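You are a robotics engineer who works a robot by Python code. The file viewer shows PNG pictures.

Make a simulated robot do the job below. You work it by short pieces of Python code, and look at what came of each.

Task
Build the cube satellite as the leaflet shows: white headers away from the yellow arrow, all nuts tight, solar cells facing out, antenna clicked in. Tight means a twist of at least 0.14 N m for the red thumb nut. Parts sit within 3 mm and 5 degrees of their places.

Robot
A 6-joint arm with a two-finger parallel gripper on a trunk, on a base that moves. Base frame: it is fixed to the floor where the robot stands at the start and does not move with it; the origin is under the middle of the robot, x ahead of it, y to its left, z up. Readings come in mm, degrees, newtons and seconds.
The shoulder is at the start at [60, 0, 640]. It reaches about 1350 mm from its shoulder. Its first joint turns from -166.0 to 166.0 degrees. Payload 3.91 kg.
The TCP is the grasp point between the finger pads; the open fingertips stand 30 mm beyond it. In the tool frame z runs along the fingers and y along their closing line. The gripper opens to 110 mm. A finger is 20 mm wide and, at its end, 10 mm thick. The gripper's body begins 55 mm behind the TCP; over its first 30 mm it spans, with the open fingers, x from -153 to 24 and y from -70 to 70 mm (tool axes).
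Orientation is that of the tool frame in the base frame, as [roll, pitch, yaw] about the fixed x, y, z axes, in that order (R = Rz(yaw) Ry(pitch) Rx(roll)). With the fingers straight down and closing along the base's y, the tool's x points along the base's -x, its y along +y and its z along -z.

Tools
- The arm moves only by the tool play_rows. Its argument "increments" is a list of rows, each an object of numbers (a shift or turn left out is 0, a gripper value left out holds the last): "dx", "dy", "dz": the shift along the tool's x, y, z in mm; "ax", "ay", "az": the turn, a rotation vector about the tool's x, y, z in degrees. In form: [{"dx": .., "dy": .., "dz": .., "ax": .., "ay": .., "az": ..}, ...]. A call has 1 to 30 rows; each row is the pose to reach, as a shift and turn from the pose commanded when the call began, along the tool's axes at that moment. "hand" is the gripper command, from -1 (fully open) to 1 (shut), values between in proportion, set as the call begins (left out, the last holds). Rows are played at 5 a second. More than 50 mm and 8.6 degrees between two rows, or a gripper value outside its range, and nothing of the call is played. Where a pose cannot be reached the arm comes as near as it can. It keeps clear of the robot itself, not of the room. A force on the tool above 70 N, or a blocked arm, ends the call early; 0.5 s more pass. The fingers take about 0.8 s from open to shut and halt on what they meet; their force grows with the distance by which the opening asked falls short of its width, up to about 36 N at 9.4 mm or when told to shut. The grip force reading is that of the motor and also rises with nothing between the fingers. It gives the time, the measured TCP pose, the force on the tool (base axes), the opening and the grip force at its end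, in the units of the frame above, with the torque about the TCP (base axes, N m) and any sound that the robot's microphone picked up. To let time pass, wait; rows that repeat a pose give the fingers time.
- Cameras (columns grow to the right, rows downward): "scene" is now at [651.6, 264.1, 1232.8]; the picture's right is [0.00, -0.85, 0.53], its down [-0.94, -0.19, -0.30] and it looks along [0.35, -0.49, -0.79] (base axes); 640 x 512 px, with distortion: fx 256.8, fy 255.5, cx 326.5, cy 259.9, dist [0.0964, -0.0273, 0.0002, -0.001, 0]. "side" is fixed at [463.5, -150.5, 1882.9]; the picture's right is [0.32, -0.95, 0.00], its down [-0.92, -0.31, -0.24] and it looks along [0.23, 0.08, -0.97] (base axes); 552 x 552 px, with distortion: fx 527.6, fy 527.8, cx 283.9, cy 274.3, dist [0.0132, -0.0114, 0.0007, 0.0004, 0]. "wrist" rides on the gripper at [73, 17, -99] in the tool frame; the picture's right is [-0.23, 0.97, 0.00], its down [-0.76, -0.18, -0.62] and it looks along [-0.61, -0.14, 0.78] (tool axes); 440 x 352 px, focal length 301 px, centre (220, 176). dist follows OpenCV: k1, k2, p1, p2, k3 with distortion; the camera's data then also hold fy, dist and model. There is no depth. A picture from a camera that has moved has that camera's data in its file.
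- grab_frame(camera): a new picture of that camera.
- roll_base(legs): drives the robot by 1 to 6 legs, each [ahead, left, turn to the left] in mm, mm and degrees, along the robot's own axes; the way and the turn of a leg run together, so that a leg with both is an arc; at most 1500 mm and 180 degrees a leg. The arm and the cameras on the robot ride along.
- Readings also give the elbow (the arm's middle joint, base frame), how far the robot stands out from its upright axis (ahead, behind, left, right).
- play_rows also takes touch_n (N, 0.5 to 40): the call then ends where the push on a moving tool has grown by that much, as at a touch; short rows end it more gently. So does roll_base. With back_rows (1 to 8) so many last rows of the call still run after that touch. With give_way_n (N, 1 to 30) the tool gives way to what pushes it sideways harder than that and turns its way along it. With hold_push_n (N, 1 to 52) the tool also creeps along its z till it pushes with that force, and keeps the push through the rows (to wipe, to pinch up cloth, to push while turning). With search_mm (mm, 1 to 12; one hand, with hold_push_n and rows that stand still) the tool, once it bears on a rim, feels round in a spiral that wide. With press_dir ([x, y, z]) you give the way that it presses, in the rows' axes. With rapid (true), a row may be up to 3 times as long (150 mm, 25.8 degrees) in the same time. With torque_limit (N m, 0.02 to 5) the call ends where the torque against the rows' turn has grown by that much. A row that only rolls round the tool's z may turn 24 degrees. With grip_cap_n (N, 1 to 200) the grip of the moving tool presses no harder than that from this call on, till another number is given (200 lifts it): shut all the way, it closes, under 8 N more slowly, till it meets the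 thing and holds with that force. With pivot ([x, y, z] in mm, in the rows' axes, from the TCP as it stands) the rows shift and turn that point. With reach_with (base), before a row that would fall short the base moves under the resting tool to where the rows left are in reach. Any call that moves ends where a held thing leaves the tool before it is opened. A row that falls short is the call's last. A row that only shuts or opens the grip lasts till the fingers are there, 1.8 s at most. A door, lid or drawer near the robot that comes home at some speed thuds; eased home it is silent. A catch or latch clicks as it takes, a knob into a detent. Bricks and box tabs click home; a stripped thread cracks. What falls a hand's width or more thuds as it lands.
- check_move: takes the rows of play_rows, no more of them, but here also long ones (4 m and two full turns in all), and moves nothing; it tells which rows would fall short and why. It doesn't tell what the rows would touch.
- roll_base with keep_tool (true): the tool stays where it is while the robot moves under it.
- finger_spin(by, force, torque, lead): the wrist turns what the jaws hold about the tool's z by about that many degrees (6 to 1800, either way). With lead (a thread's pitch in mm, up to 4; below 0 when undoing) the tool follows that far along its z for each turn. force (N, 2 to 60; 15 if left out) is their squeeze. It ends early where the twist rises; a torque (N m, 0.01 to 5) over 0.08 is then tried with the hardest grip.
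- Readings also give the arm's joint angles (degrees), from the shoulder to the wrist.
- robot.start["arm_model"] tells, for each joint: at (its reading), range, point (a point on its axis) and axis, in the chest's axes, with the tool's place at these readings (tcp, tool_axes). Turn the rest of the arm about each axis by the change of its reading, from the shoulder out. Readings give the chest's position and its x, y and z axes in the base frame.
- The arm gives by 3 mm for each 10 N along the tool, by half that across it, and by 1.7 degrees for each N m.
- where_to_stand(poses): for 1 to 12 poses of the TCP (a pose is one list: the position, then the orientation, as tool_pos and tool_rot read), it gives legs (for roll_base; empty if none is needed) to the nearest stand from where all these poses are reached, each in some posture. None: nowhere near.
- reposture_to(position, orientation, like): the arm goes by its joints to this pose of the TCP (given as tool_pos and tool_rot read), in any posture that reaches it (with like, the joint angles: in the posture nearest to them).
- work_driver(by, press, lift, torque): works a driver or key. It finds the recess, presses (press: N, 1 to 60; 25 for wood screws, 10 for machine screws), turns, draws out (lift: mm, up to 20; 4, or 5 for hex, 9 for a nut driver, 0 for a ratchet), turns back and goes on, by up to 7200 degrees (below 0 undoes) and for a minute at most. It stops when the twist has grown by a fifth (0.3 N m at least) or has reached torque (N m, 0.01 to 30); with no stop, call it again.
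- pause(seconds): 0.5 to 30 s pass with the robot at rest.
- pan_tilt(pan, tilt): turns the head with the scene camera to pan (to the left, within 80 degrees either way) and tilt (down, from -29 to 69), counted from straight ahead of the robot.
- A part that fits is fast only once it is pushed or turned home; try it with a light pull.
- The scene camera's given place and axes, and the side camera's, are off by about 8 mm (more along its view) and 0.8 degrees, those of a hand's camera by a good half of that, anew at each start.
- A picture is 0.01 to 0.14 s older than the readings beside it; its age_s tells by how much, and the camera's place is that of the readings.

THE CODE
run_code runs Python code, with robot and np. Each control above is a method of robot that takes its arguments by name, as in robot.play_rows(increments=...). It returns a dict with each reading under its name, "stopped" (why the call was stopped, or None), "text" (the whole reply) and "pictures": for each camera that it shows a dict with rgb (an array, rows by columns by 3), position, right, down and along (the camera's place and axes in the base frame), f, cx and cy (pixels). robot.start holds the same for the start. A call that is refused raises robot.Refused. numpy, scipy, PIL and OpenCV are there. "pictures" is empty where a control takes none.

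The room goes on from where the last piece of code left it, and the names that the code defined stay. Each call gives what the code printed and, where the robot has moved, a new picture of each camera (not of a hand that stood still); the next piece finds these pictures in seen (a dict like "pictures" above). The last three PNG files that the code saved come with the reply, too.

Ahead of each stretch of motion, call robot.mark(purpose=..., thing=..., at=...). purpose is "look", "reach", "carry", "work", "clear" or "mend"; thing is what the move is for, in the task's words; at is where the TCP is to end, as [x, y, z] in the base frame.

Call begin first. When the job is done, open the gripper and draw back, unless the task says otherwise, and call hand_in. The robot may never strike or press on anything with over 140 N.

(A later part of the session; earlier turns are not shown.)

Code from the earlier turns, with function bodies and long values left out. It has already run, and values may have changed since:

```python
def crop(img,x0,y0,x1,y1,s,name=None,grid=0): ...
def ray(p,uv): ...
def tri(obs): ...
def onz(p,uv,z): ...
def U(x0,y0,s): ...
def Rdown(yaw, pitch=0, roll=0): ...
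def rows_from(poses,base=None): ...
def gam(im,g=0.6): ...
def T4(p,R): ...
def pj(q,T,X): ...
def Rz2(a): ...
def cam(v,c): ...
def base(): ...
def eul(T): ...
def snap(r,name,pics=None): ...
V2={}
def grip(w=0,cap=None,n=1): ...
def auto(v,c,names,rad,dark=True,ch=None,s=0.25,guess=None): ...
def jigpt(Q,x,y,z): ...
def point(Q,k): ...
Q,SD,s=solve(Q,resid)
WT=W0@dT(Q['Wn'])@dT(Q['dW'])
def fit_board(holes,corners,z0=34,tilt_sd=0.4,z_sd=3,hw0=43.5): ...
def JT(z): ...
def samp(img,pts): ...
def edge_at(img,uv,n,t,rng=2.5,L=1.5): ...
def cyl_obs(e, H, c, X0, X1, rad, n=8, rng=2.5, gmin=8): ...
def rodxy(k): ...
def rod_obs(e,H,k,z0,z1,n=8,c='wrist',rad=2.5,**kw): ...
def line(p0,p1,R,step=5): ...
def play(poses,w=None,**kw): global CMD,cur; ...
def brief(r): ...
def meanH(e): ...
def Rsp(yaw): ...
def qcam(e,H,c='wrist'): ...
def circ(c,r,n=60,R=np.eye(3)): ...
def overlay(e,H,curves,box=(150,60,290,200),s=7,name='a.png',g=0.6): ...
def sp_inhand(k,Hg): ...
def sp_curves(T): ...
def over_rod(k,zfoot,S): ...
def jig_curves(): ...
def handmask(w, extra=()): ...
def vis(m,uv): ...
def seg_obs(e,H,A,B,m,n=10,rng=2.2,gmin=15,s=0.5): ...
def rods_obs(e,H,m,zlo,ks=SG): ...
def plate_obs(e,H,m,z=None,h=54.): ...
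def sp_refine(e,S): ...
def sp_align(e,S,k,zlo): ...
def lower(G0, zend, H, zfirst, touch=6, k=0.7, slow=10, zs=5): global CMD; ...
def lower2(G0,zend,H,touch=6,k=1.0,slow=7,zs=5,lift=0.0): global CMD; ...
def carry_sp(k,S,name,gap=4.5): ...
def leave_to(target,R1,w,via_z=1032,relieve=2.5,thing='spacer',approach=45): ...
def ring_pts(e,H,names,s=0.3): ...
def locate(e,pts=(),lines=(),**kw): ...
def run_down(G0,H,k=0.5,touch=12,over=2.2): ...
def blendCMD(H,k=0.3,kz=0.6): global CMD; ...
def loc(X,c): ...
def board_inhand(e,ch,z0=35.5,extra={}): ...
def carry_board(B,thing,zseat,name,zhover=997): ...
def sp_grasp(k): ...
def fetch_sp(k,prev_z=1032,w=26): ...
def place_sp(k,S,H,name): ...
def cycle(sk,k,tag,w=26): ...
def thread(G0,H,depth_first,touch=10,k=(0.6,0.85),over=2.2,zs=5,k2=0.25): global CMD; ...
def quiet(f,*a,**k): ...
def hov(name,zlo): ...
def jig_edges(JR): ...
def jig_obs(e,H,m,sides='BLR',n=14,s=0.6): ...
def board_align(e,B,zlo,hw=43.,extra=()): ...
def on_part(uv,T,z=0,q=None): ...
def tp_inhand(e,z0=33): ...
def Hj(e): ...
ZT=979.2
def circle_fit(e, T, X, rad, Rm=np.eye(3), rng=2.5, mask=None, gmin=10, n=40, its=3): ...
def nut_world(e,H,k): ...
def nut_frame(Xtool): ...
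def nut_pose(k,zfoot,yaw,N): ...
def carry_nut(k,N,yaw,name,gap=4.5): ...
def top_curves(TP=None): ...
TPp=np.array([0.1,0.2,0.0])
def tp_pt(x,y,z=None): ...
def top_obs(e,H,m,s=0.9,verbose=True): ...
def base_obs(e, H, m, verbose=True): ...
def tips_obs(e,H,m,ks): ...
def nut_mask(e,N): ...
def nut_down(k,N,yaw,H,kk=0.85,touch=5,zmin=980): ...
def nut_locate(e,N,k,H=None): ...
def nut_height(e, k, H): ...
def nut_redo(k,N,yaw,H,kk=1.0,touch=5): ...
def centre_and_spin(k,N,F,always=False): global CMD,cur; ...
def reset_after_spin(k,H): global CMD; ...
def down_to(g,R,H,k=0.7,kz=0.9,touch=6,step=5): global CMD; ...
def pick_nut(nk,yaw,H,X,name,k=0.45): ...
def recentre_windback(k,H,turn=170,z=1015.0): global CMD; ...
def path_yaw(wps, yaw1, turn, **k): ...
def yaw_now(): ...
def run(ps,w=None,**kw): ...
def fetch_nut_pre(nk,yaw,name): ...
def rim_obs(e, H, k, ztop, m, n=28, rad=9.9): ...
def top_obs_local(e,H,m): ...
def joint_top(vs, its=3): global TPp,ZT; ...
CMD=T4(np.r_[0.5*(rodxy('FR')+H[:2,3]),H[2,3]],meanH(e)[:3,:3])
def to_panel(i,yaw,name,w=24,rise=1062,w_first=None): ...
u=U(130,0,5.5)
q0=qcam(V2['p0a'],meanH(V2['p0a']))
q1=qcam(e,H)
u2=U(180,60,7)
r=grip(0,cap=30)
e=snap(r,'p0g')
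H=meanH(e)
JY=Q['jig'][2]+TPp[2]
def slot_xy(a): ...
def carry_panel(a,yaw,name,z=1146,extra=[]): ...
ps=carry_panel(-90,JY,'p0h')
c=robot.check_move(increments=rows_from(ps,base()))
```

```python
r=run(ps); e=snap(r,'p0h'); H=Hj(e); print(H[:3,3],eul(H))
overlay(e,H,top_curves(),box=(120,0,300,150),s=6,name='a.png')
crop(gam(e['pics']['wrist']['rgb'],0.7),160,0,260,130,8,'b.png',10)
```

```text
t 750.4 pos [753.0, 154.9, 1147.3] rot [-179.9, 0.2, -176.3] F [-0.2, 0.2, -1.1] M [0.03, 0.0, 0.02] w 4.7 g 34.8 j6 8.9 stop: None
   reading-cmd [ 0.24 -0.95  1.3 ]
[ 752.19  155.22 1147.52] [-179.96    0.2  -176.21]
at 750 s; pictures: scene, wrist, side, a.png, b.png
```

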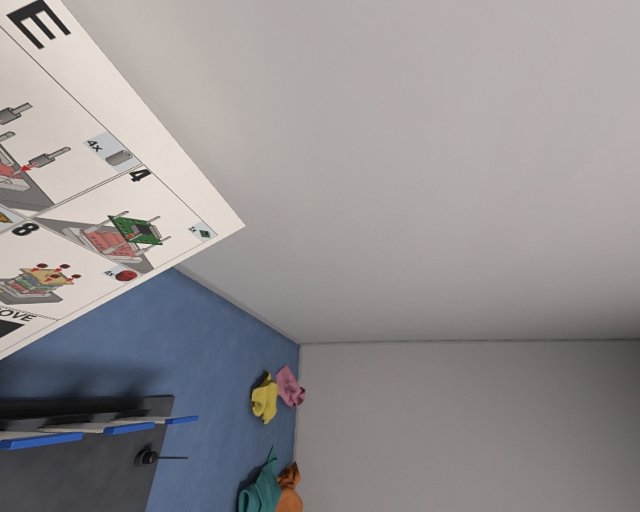

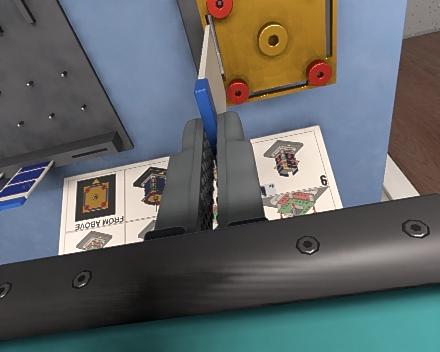

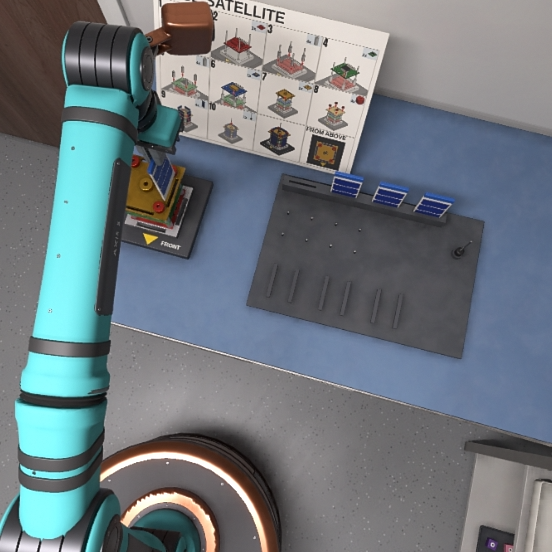

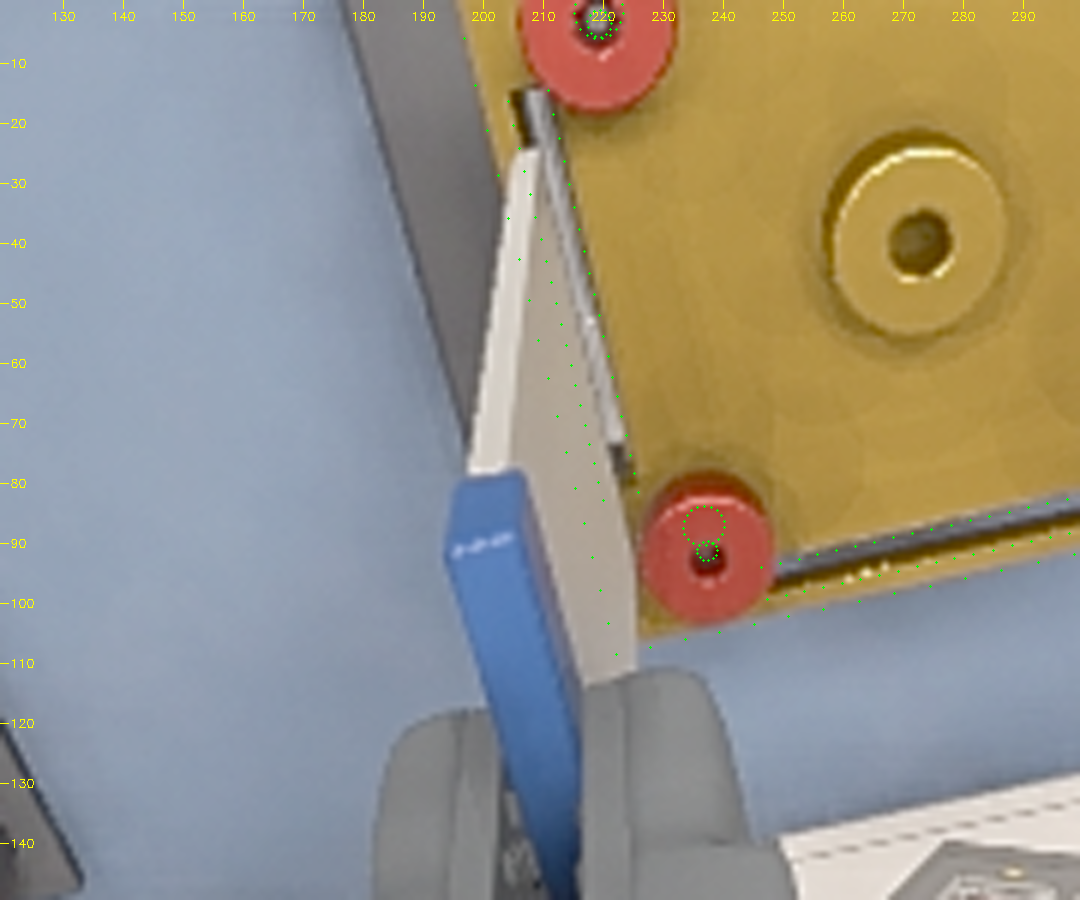

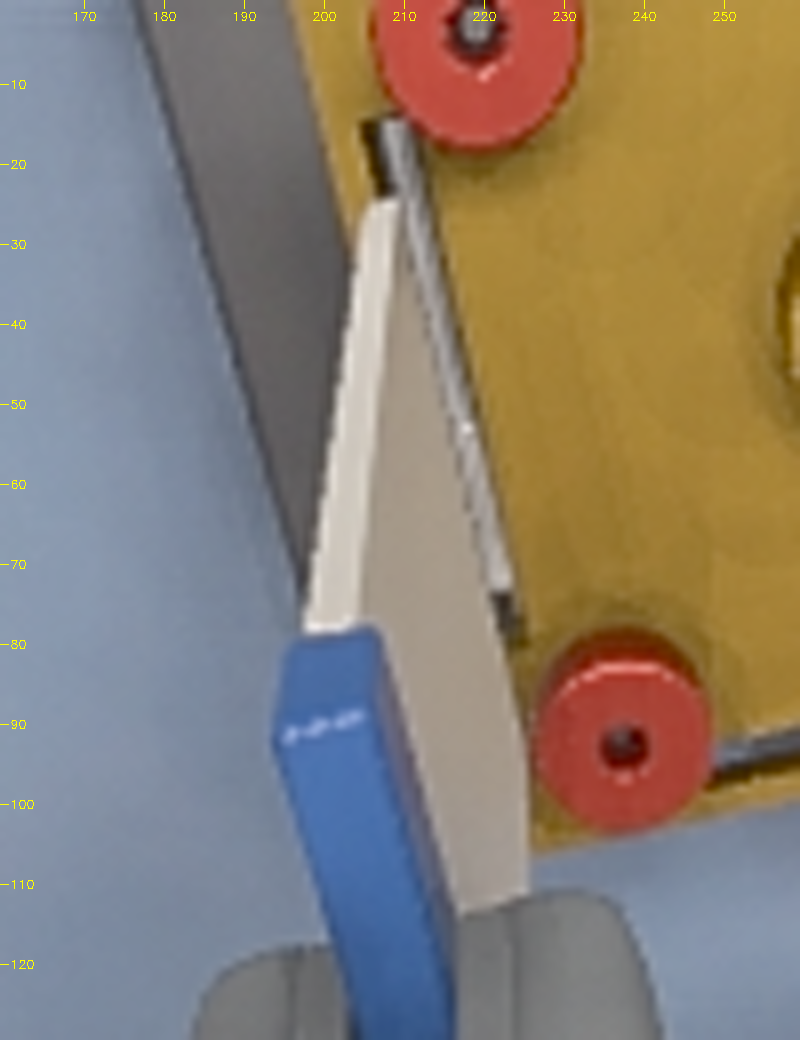

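```python
qt=qcam(e,np.eye(4))
def on_plane(q,uv,ax,val):
    v=ray(q,uv); return q['position']+v*(val-q['position'][ax])/v[ax]
ub=U(160,0,8)
pts=dict(nb_m=ub(365,203),nb_p=ub(398,197),nt_m=ub(303,633),nt_p=ub(358,626),barb_m=ub(289,637),barb_p=ub(378,625),bart_m=ub(274,740),bart_p=ub(368,714))
for x in (25,26,27):
    print('x',x,{k:on_plane(qt,v,0,x)[1:].round(2).tolist() for k,v in pts.items()})
for x in (-25,-26,-27): print(x,[on_plane(qt,ub(*p),0,x).round(2).tolist() for p in((527,735),(528,890))])
eg=V2['p0g']; Hg=meanH(eg); qg=qcam(eg,Hg)
crop(gam(eg['pics']['wrist']['rgb'],0.7),190,15,240,65,16,'a.png',5)
crop(gam(e['pics']['wrist']['rgb'],0.8),195,5,245,105,10,'b.png',5)
crop(gam(e['pics']['side']['rgb'],0.8),120,120,200,220,10,'c.png',10)
```

```text
x 25 {'nb_m': [-1.84, 151.74], 'nb_p': [1.47, 150.63], 'nt_m': [-2.58, 39.97], 'nt_p': [0.87, 38.97], 'barb_m': [-3.45, 39.85], 'barb_p': [2.12, 38.36], 'bart_m': [-3.49, 24.55], 'bart_p': [1.86, 25.16]}
x 26 {'nb_m': [-1.43, 146.66], 'nb_p': [1.81, 145.57], 'nt_m': [-2.16, 37.12], 'nt_p': [1.22, 36.14], 'barb_m': [-3.01, 37.01], 'barb_p': [2.45, 35.54], 'bart_m': [-3.05, 22.01], 'bart_p': [2.19, 22.61]}
x 27 {'nb_m': [-1.02, 141.58], 'nb_p': [2.15, 140.51], 'nt_m': [-1.74, 34.27], 'nt_p': [1.58, 33.32], 'barb_m': [-2.57, 34.16], 'barb_p': [2.77, 32.73], 'bart_m': [-2.61, 19.48], 'bart_p': [2.52, 20.06]}
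-25 [[-25.0, 2.73, 137.32], [-25.0, 1.9, 102.09]]
-26 [[-26.0, 2.58, 139.71], [-26.0, 1.73, 104.14]]
-27 [[-27.0, 2.42, 142.11], [-27.0, 1.56, 106.18]]
at 750 s; pictures: a.png, b.png, c.png
```

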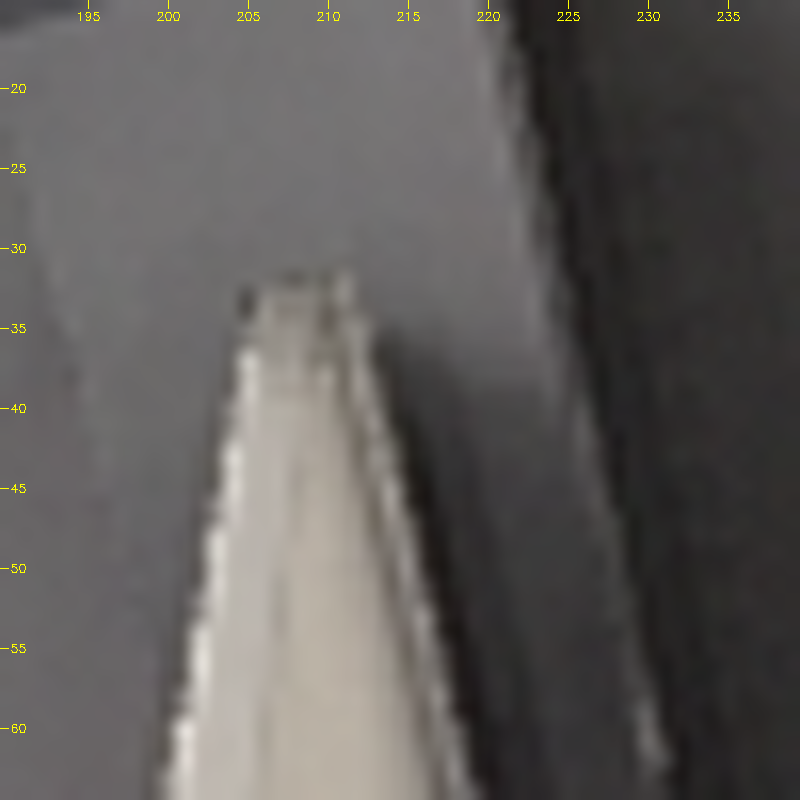

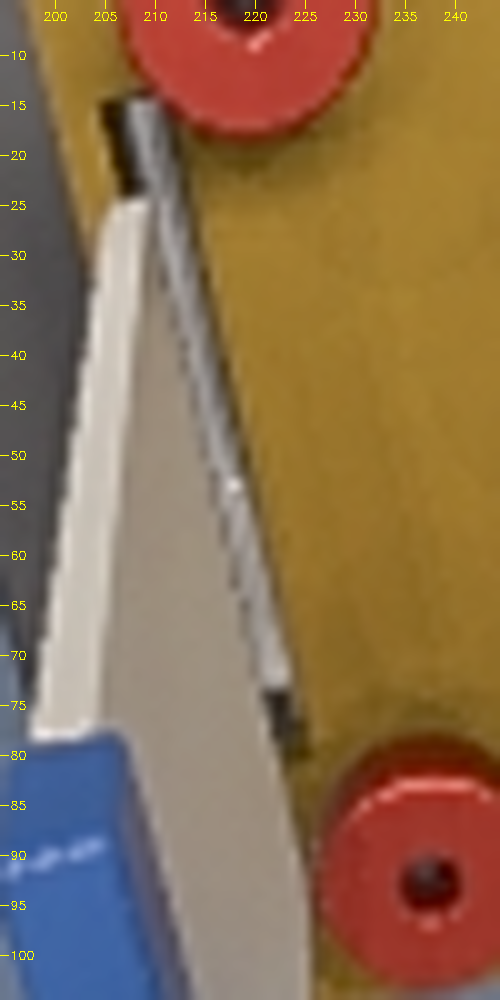

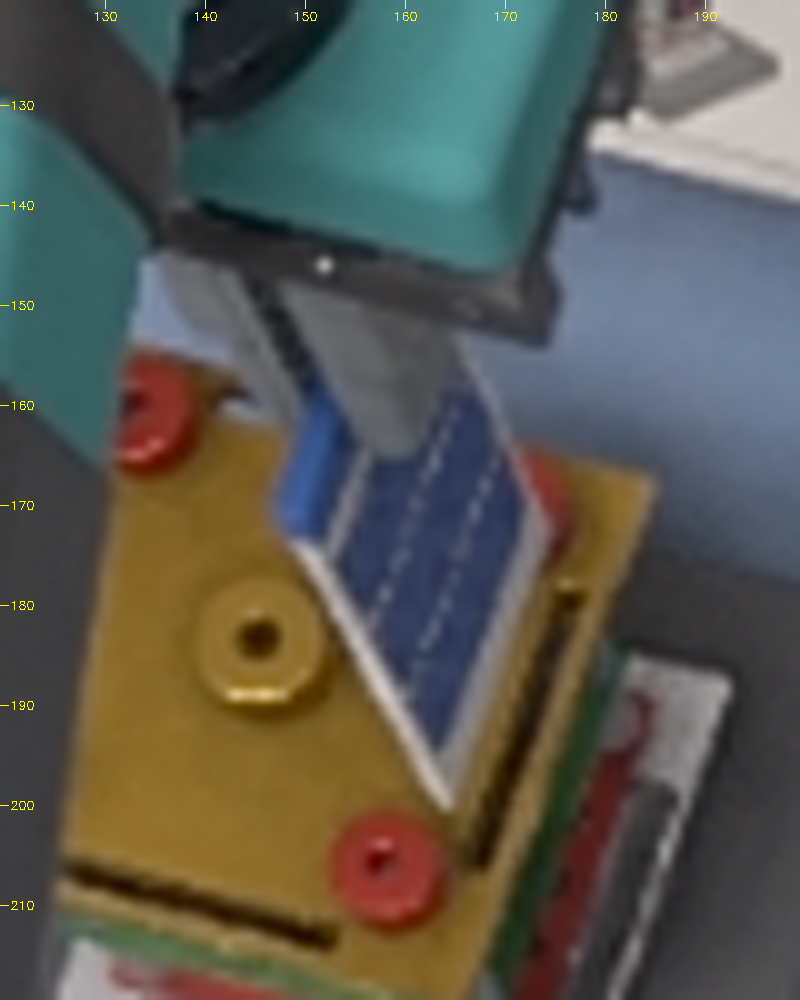

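```python
def panel_pts(F):
    x0,y0,zb=F
    return np.array([[x0+sx*28,y0*z/zb+sy*3.4,z] for sx in(-1,1) for sy in(-1,1) for z in(18,zb+1)])
F=np.array([0.0,0.6,141.5])
def boss_obs(e,H,m):
    q=e['pics']['wrist'];T=H@WT;out=[];c=tp_pt(0,0,ZT+12)
    for a in range(0,360,20):
        d=np.r_[Rz2(a)@np.array([1.,0]),0]
        X=c+4.2*d; uv=pj(q,T,X)
        if not vis(m,uv): continue
        nn=pj(q,T,X+d*0.1)-uv; nn/=np.linalg.norm(nn); t=np.array([-nn[1],nn[0]])
        o=edge_at(q['rgb'],uv,nn,t,2.2,0.6)
        if o is not None and o[1]>15: out.append(dict(X=X,uv=uv+nn*o[0],n=nn,off=o[0],s=1.0))
    print('  boss',np.round([x['off'] for x in out],1)); return out
m=handmask(4.7,[panel_pts(F)])
L=top_obs(e,H,m)+boss_obs(e,H,m)
H1=locate(e,lines=L)
def foot_rel(H,F,a):
    f=(H@np.r_[F,1])[:3]; d=f[:2]-slot_xy(a); v=Rz2(JY+a).T@d
    print('foot: outward %.2f along %.2f above plate %.1f; yaw err %.2f'%(v[0],v[1],f[2]-ZT,((eul(H)[2]-180-JY+45)%90)-45)); return np.r_[d,f[2]-ZT]
foot_rel(H,F,-90); foot_rel(H1,F,-90)
def foot_curve(H,F):
    return [np.array([(H@np.r_[F+[sx*27,sy*1.6,0],1])[:3] for sx in np.linspace(-1,1,12) for sy in(-1,1)])]
overlay(e,H1,top_curves()+foot_curve(H1,F)+[circ(tp_pt(0,0,ZT+12),4.2),circ(tp_pt(0,0,ZT+12),12)],box=(180,0,350,120),s=6,name='a.png');
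```

```text
top 0 in [ 2.1 -0.6 -0.6 -0.5 -0.6  2.   2.   2. ]
  top 0 out [-0.8 -0.8 -1.3 -0.8 -0.7 -0.8 -0.9 -0.9]
  top 0 edge [-0.9 -0.6 -0.4 -0.5 -0.8 -0.8 -0.7]
  top 90 in [ 0.5  0.5  0.5  0.1 -0.2 -0.1]
  top 90 out [0.1 0.  0.  0.1 0.4 0.4]
  top 90 edge [ 0.2  0.4  0.2  0.1 -0. ]
  top 270 edge [0.1]
  boss [-1.2 -1.  -0.8 -0.5 -0.1  0.3  0.3  0.9  1.3  1.1  0.9  0.9  0.7  0.1 -0.4 -0.7 -0.9 -1.2]
locate: corr [-0.37  0.16  0.04 -0.   -0.01  0.01] sd [0.32 0.28 0.51 0.07 0.08 0.08] maxres 3.0
  H [ 752.84  155.16 1147.33] [-179.96    0.21 -176.22] H-cmd [ 0.08 -0.69  1.33]
foot: outward 0.10 along -0.11 above plate 26.5; yaw err 0.20
foot: outward 0.19 along 0.56 above plate 26.3; yaw err 0.20
at 750 s; pictures: a.png
```

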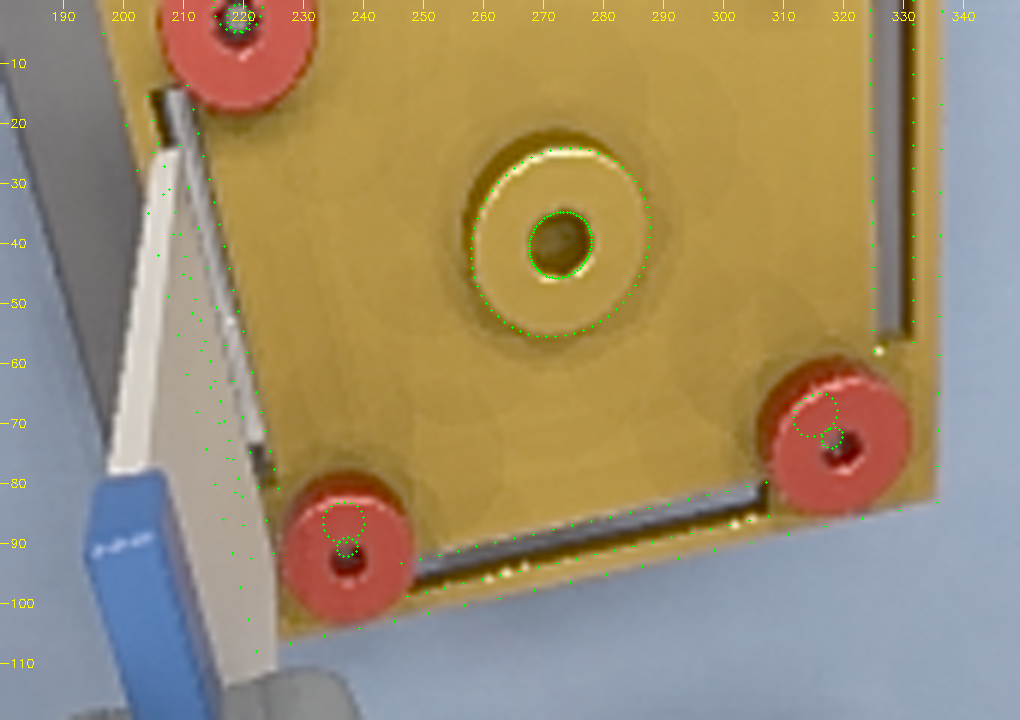

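```python
def panel_goal(F,a,yaw,zfoot):
    R=Rdown(yaw); return T4(np.r_[slot_xy(a),zfoot]-R@F,R)
def panel_in(H,F,a,yaw,k=(0.5,0.6),touch=5,zend=905):
    R=Rdown(yaw); G=panel_goal(F,a,yaw,ZT)
    err=(H@np.r_[F,1])[:3]-(CMD@np.r_[F,1])[:3]
    xy=G[:2,3]-np.array(k)*err[:2]; z0=CMD[2,3]; ze=G[2,3]-0.5*err[2]
    print('err',err,'xy',xy,'from',CMD[:2,3])
    ps=line(np.r_[xy,z0],np.r_[xy,ze+5],R,5)
    ps+=line(ps[-1][0],np.r_[xy,ze-4],R,3)
    ps+=line(ps[-1][0],np.r_[G[:2,3]-0.3*err[:2],ze-(ZT-zend)],R,5)
    assert len(ps)<=30,len(ps)
    return play(ps,touch_n=touch)
r=panel_in(H1,F,-90,JY)
e=snap(r,'p0i'); H=Hj(e); print(H[:3,3],eul(H)); foot_rel(H,F,-90)
overlay(e,H,top_curves(),box=(140,0,340,180),s=5,name='a.png');
```

```text
err [ 0.61 -0.75  1.33] xy [752.5  155.71] from [752.76 155.85]
t 756.0 pos [753.1, 156.1, 1047.7] rot [180.0, 0.3, -176.3] F [2.1, 3.2, 0.1] M [0.21, -0.15, -0.07] w 4.7 g 34.8 j6 8.8 stop: None
   reading-cmd [0.48 0.62 1.86]
[ 752.15  156.09 1047.28] [ 179.89    0.29 -176.18]
foot: outward -1.14 along 0.12 above plate -73.7; yaw err 0.24
at 756 s; pictures: scene, wrist, side, a.png
```

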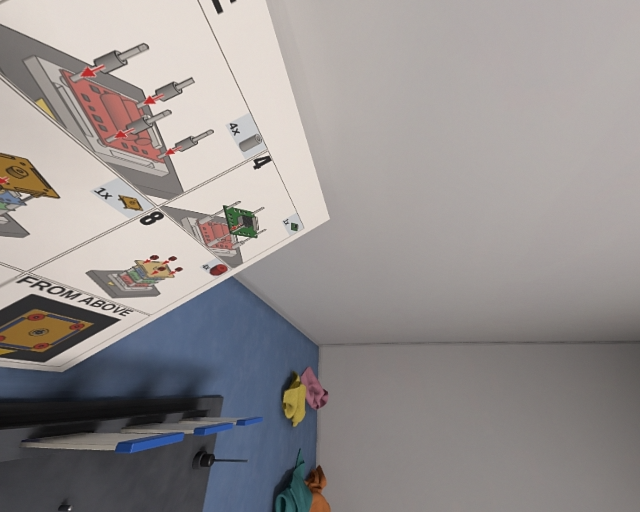

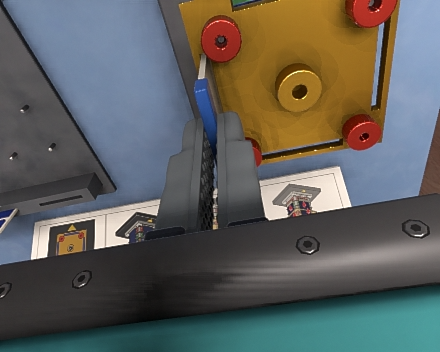

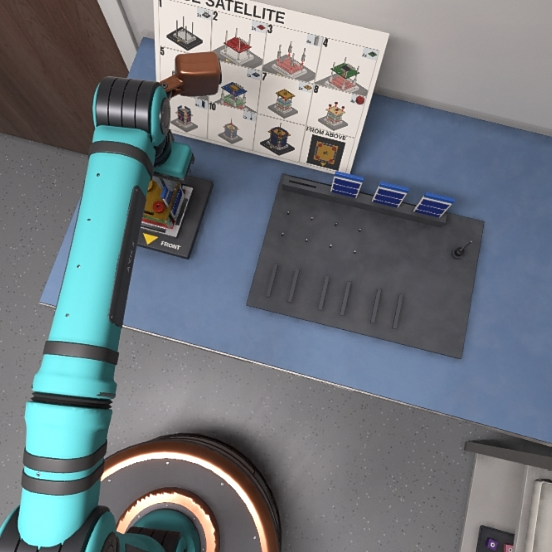

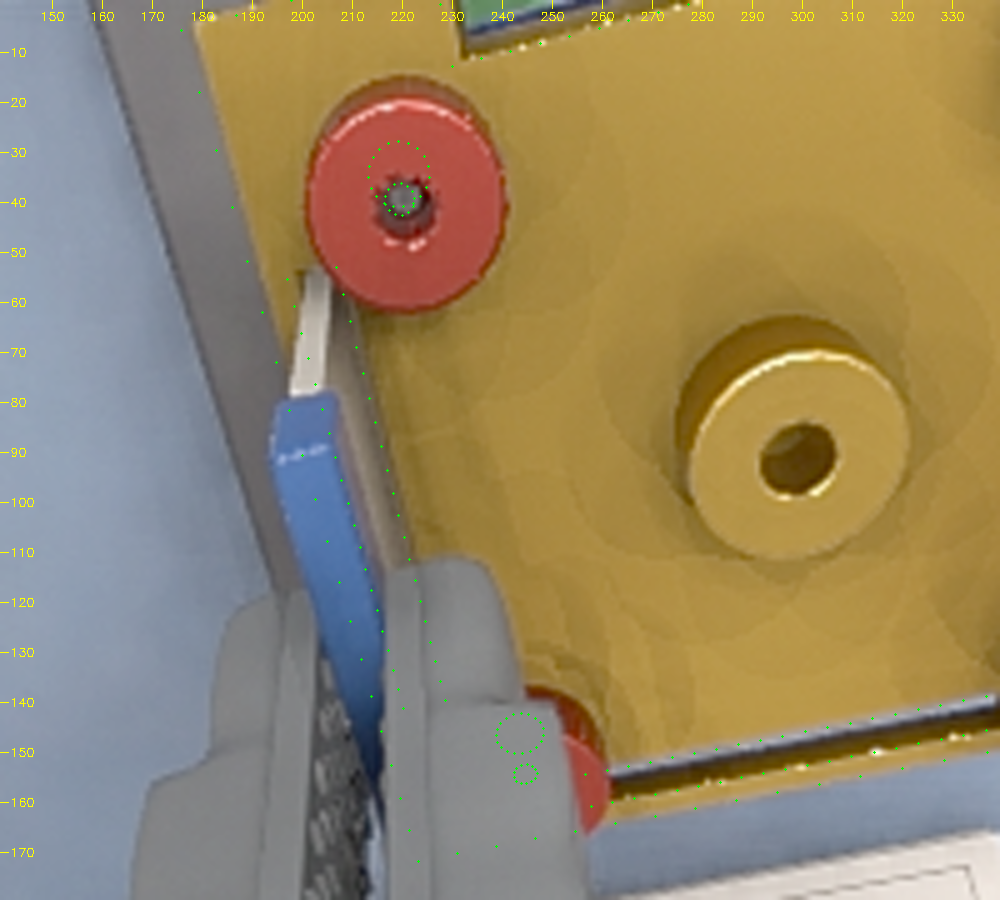

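```python
m=handmask(4.7,[panel_pts([0,0.3,70])])
L=top_obs(e,H,m)+boss_obs(e,H,m)
H1=locate(e,lines=L); foot_rel(H1,F,-90); foot_rel(H1,np.array([0,0,68.]),-90); print(CMD[:3,3],slot_xy(-90))
overlay(e,H1,top_curves(),box=(180,30,240,100),s=14,name='a.png');
```

```text
top 0 in [1.8 1.7 1.7 1.8 1.9 1.9 2. ]
  top 0 out [ 0.1 -0.   0.1  0.2 -0.3  0.3  0.2]
  top 0 edge [0.4 0.3 0.2 0.3]
  top 90 in [1.2 1.4 1.4 1.5 1.5 1.5 1.3]
  top 90 out [1.  1.1 1.4 1.3 1.2 1.5 1.3 1.6]
  top 90 edge [0.8 1.2 1.1 1.3 1.4 1.4]
  top 180 in [-0.1 -0. ]
  top 270 edge [-1.6 -1.3]
  boss [-0.3  0.1  0.4  0.7  0.9  1.   1.   0.8  0.3 -0.2 -0.3 -0.7 -0.8 -1.1 -1.1 -1.1 -0.8 -0.5]
locate: corr [ 0.25 -0.26  0.28  0.01  0.03 -0.02] sd [0.23 0.17 0.34 0.08 0.08 0.08] maxres 1.8
  H [ 752.21  155.57 1046.84] [ 179.9     0.26 -176.15] H-cmd [-0.4   0.09  1.01]
foot: outward -0.60 along 0.08 above plate -74.1; yaw err 0.26
foot: outward 0.13 along -0.25 above plate -0.6; yaw err 0.26
[ 752.62  155.48 1045.84] [752.76 155.85]
at 756 s; pictures: a.png
```

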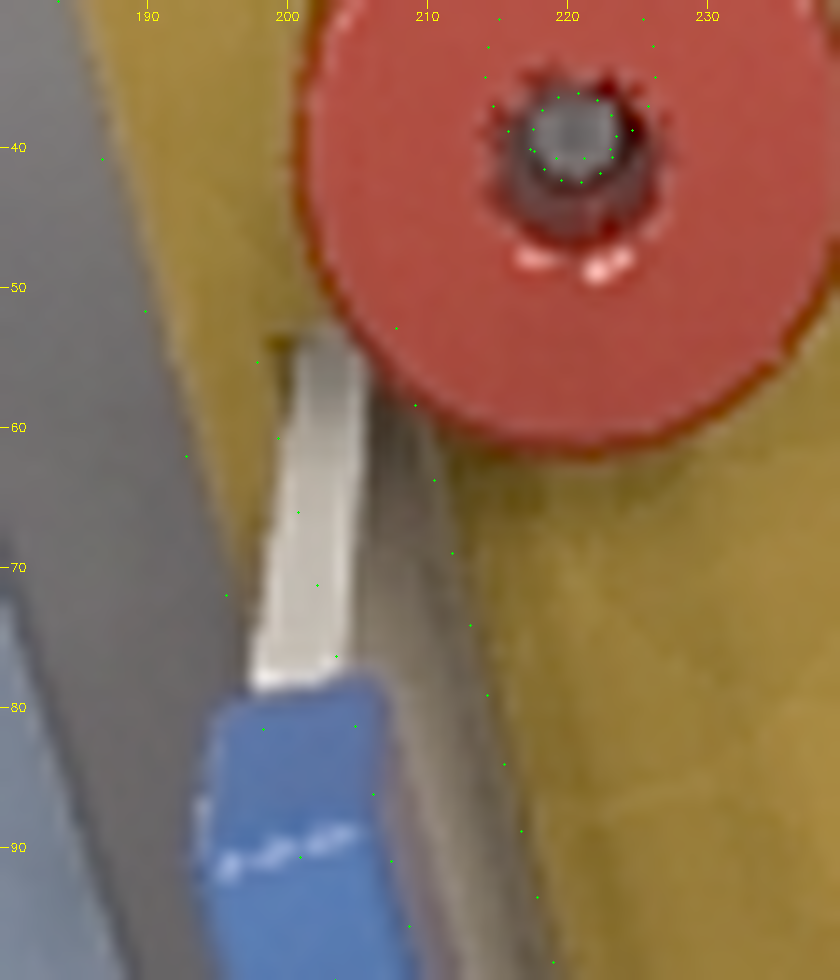

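```python
p0,R=base(); xy=p0[:2]+[0.6,0.7]
ps=line(np.r_[xy,p0[2]],np.r_[xy,1030],R,5)+line(np.r_[xy,1030],np.r_[xy,1009],R,3)
r=play(ps,touch_n=8)
e=snap(r,'p0j'); H=Hj(e); print(H[:3,3],eul(H)); foot_rel(H,F,-90); print(r['text'][:600])
overlay(e,H,top_curves(),box=(140,0,340,180),s=5,name='a.png');
```

```text
t 759.0 pos [754.2, 156.3, 1013.8] rot [180.0, 0.1, -176.3] F [0.0, 2.2, 0.7] M [0.12, 0.08, -0.07] w 4.7 g 35.0 j6 8.9 stop: stopped in row 11: the force on the tool changed by as much as was asked; the commanded pose now lies on the row's line, as far along as the tool got
   CMD on line [ 753.22  156.18 1013.8 ]
[ 752.9   156.14 1013.56] [ 179.92    0.08 -176.2 ]
foot: outward -1.07 along 0.35 above plate -107.4; yaw err 0.21
t: 759.0
tool_pos: [754.2, 156.3, 1013.8]
tool_rot: [180.0, 0.1, -176.3]
contact_force: [0.0, 2.2, 0.7]
moment: [0.12, 0.08, -0.07]
width: 4.7
grasp_force: 35.0
joint angles: [-12.7, 10.7, 0.0, 83.2, 0.1, 85.7, 8.9]
elbow: [215.6, 34.5, 1214.2]
joints allow a turn about the tool's z of: [160.0, -180.0]
robot x, y, heading: [0.4, -1.5, -0.1]
stands out: [918.0, 305.0, 305.0, 305.0]
chest position: [62.5, -0.2, 638.6]
chest axes: [[1.0, -0.0001, -0.0038], [0.0001, 1.0, -0.0009], [0.0038, 0.0009, 1.0]]
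head pan, tilt: [-78.9, -27.9]
stopped in row 11: the force on the tool changed by as much as w
at 759 s; pictures: scene, wrist, side, a.png
```

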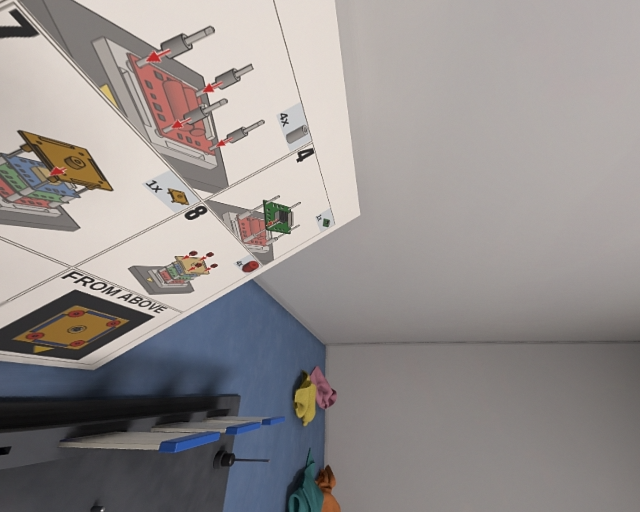

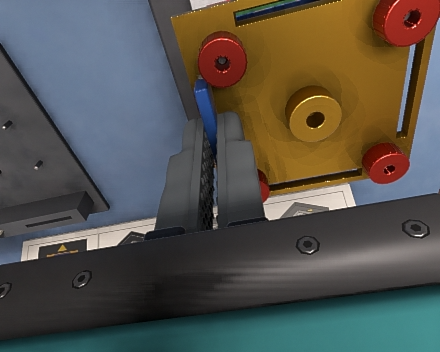

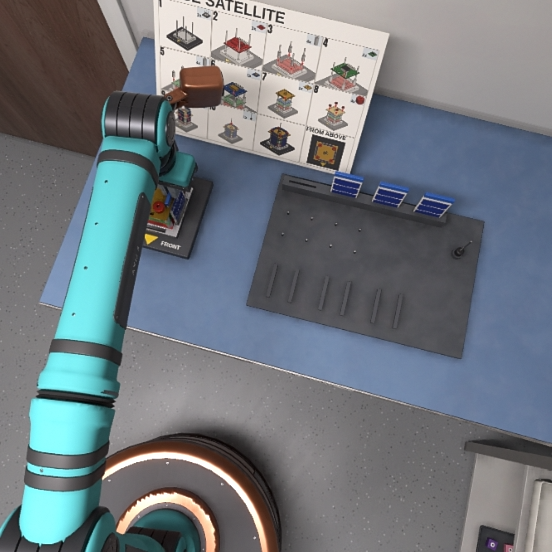

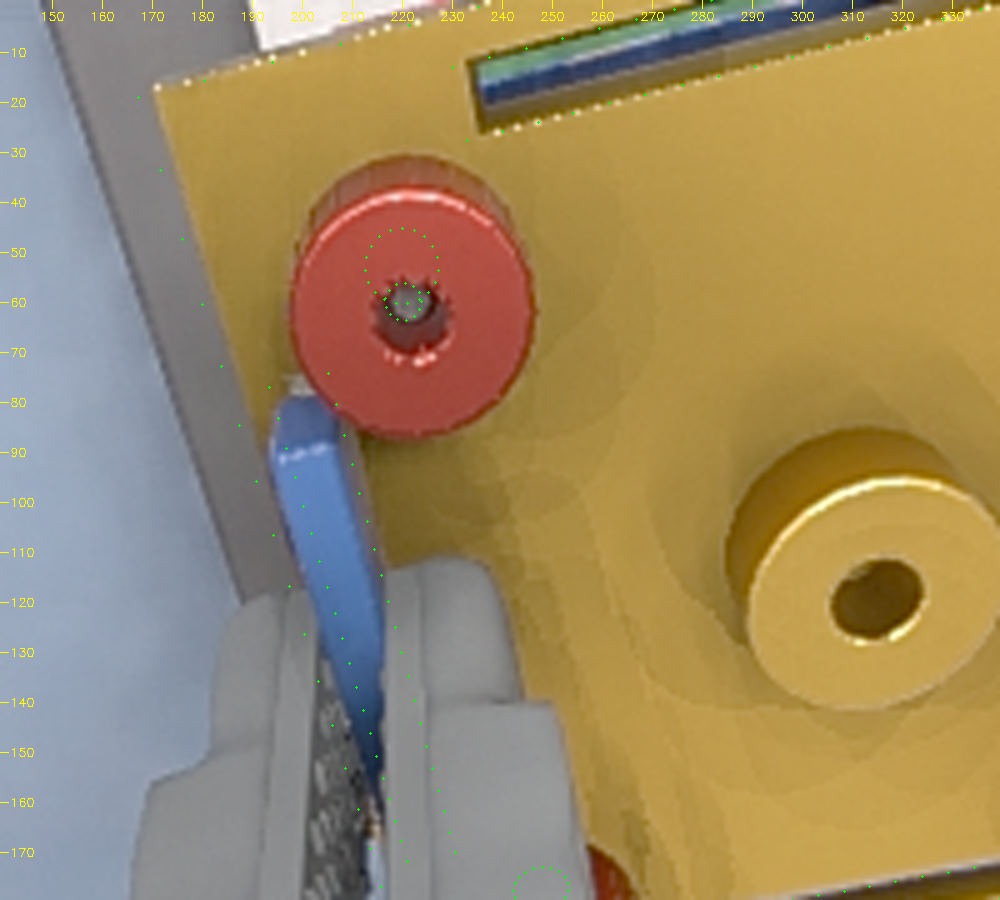

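```python
def let_go(w=24):
    p0,_=base(); robot.mark(purpose='clear',thing='solar panel',at=(p0+[0,0,45]).tolist())
    return play([base()],w=w)
PAN=[np.array([885.3,-54.6])+Rz2(4.8)@np.array([0,-85.*i]) for i in range(4)]
r=let_go(); snap(r,'p0r')
crop(gam(V2['p0r']['pics']['wrist']['rgb'],0.7),160,40,280,200,6,'b.png',10)
e,H=to_panel(1,-85.3,'p1a',w=24,rise=1064)
crop(gam(e['pics']['wrist']['rgb'],0.7),170,10,270,180,6,'a.png',10)
```

```text
t 759.7 pos [752.5, 153.7, 1012.3] rot [-180.0, 0.0, -176.2] F [0.1, 0.8, 1.0] M [-0.01, 0.03, 0.02] w 23.8 g 0.1 j6 8.8 stop: None
    ['mean force: [0.09, 1.02, 0.22]']
   reading-cmd [-0.72 -2.48 -1.5 ]
t 764.5 pos [893.4, -139.2, 1022.1] rot [180.0, -0.2, 95.0] F [0.1, 0.9, 0.5] M [0.01, -0.01, 0.02] w 23.8 g 0.0 j6 75.5 stop: None
   reading-cmd [ 0.99  0.1  -0.9 ]
[ 893.34 -139.51 1022.35] [179.95  -0.21  95.  ]
at 764 s; pictures: scene, wrist, side, b.png, a.png
```

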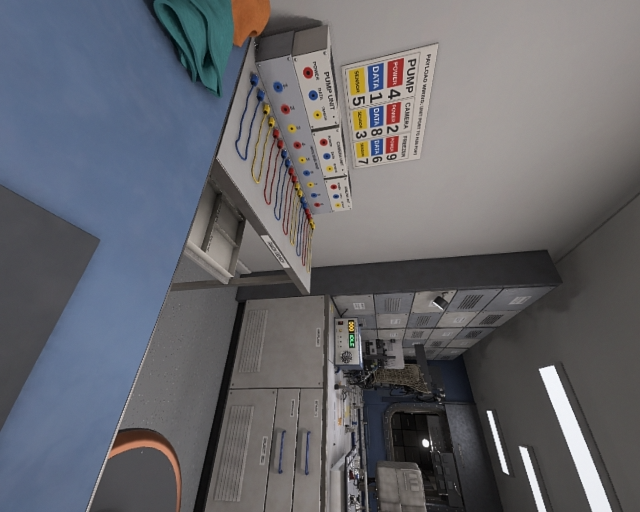

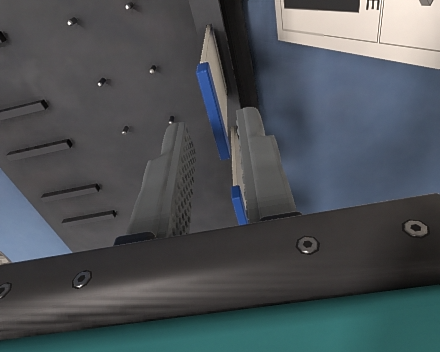

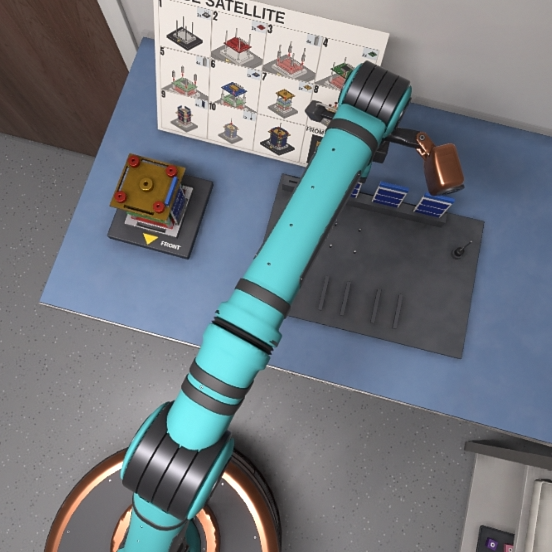

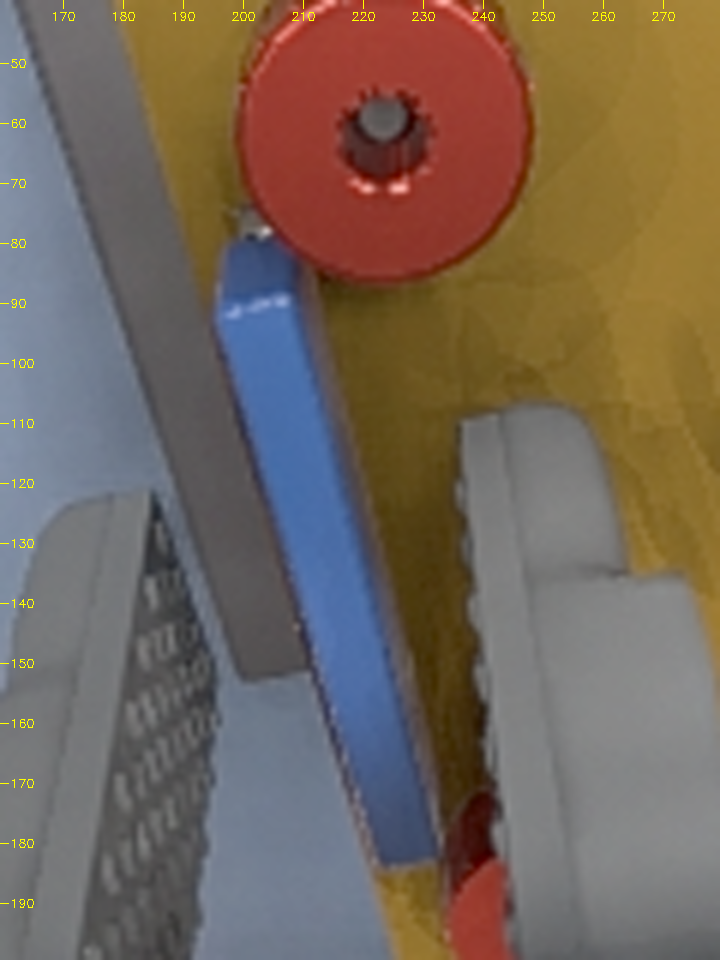

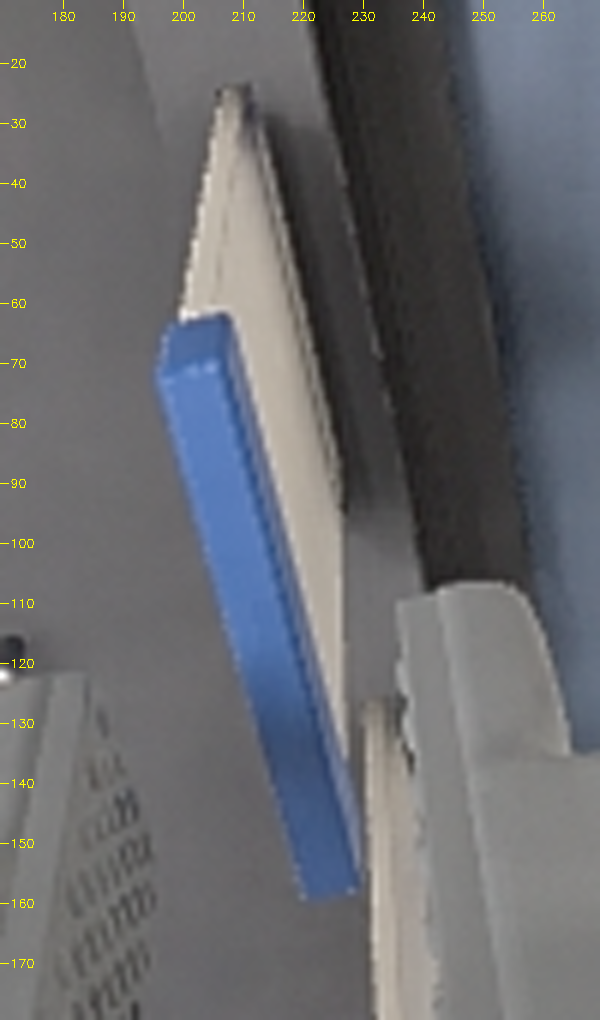

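```python
def bar_fit(e,H,cs,z=979.0):
    q=qcam(e,H); X=onz(q,np.array(cs),z); c=X.mean(0); yw=np.degrees(np.arctan2(*((X[2]+X[3]-X[0]-X[1])[[1,0]])))
    print(X.round(1).tolist(),c,'len',np.linalg.norm(X[0]-X[3]).round(1),np.linalg.norm(X[1]-X[2]).round(1),'yaw',yw.round(2)); return c,yw
u=U(170,10,6)
c,yw=bar_fit(e,H,[u(156,376),u(219,363),u(359,890),u(304,902)])
def pick_panel(c,yaw,H,name):
    r=down_to(np.r_[c[:2],999.3],Rdown(yaw),H,touch=6)
    if r['stopped']: return None
    r=grip(0,cap=30); e=snap(r,name); H=meanH(e); print(H[:3,3],eul(H)); return e
assert np.linalg.norm(c[:2]-PAN[1])<3
e=pick_panel(c,-85.2,H,'p1g')
crop(gam(e['pics']['wrist']['rgb'],0.7),170,10,270,150,7,'a.png',10)
```

```text
[[887.9, -112.7, 979.0], [893.1, -112.4, 979.0], [898.0, -165.5, 979.0], [892.4, -166.1, 979.0]] [ 892.86 -139.14  979.  ] len 53.6 53.3 yaw -84.98
t 765.9 pos [893.4, -137.7, 999.9] rot [-179.9, -0.2, 95.0] F [0.0, 0.3, -0.1] M [0.01, -0.01, 0.04] w 23.8 g 0.1 j6 75.6 stop: None
   reading-cmd [0.54 1.44 0.6 ]
t 767.1 pos [893.4, -138.2, 999.9] rot [-179.9, -0.3, 95.0] F [0.5, -0.1, 1.3] M [-0.03, -0.04, 0.03] w 4.7 g 36.4 j6 75.5 stop: None
    ['mean force: [0.16, 0.04, 0.0]']
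   reading-cmd [0.54 0.94 0.6 ]
[ 893.53 -138.81 1000.06] [-179.9    -0.31   94.99]
at 767 s; pictures: scene, wrist, side, a.png
```

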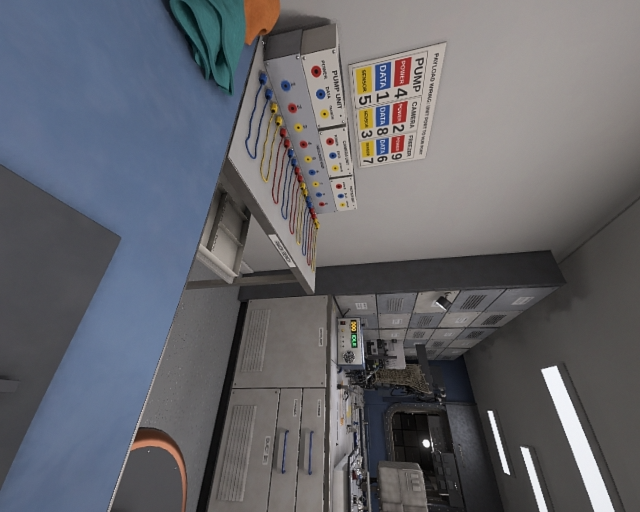

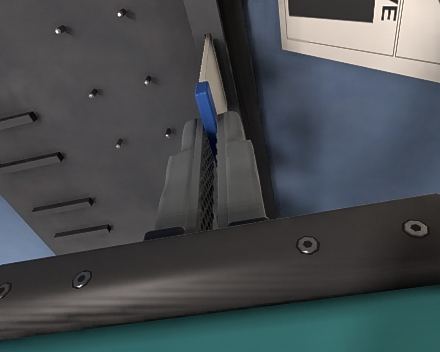

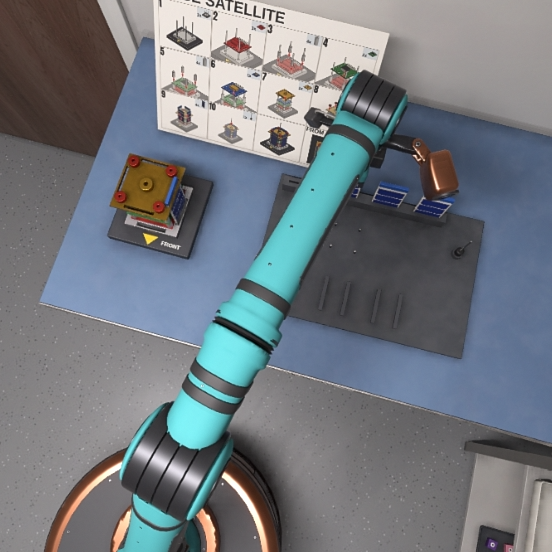

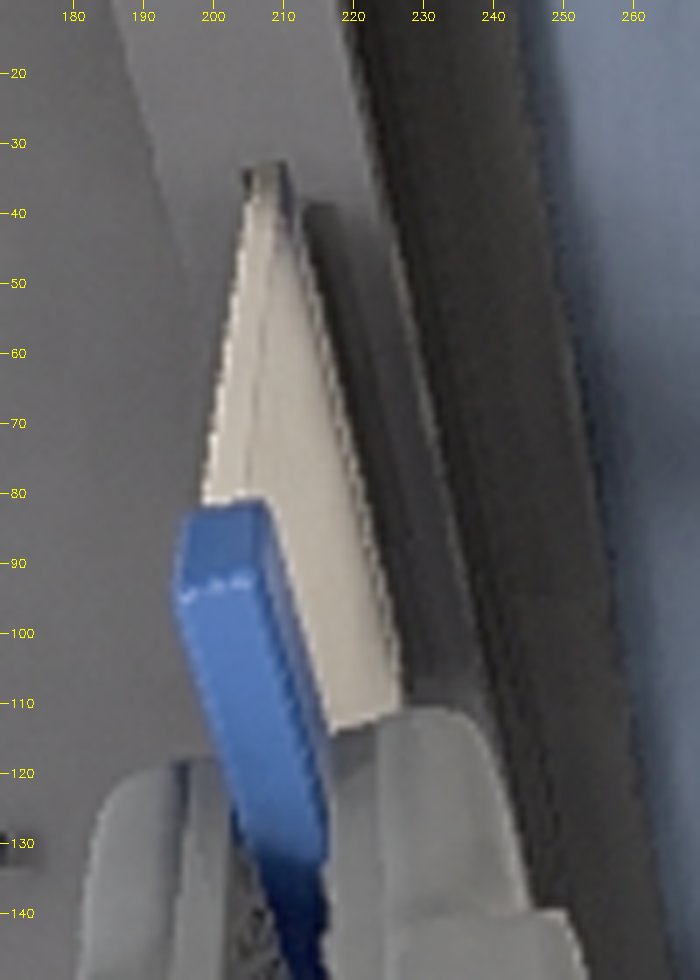

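```python
ps=carry_panel(180,JY-90,'p1h',z=1147)
c_=robot.check_move(increments=rows_from(ps,base())); print(len(ps),c_['text'])
assert 'every row is in reach' in c_['text']
r=run(ps); e=snap(r,'p1h'); H=Hj(e); print(H[:3,3],eul(H))
overlay(e,H,top_curves(),box=(170,0,350,130),s=6,name='a.png')
crop(gam(e['pics']['wrist']['rgb'],0.8),185,5,245,115,9,'b.png',5)
```

```text
16 every row is in reach
t 771.5 pos [701.2, 200.1, 1146.3] rot [-179.9, -0.2, 93.9] F [-0.3, -0.1, -0.6] M [-0.04, 0.02, 0.03] w 4.7 g 36.0 j6 103.5 stop: None
   reading-cmd [-1.18 -0.19 -0.7 ]
[ 700.97  200.01 1146.97] [-179.95   -0.24   93.86]
at 772 s; pictures: scene, wrist, side, a.png, b.png
```

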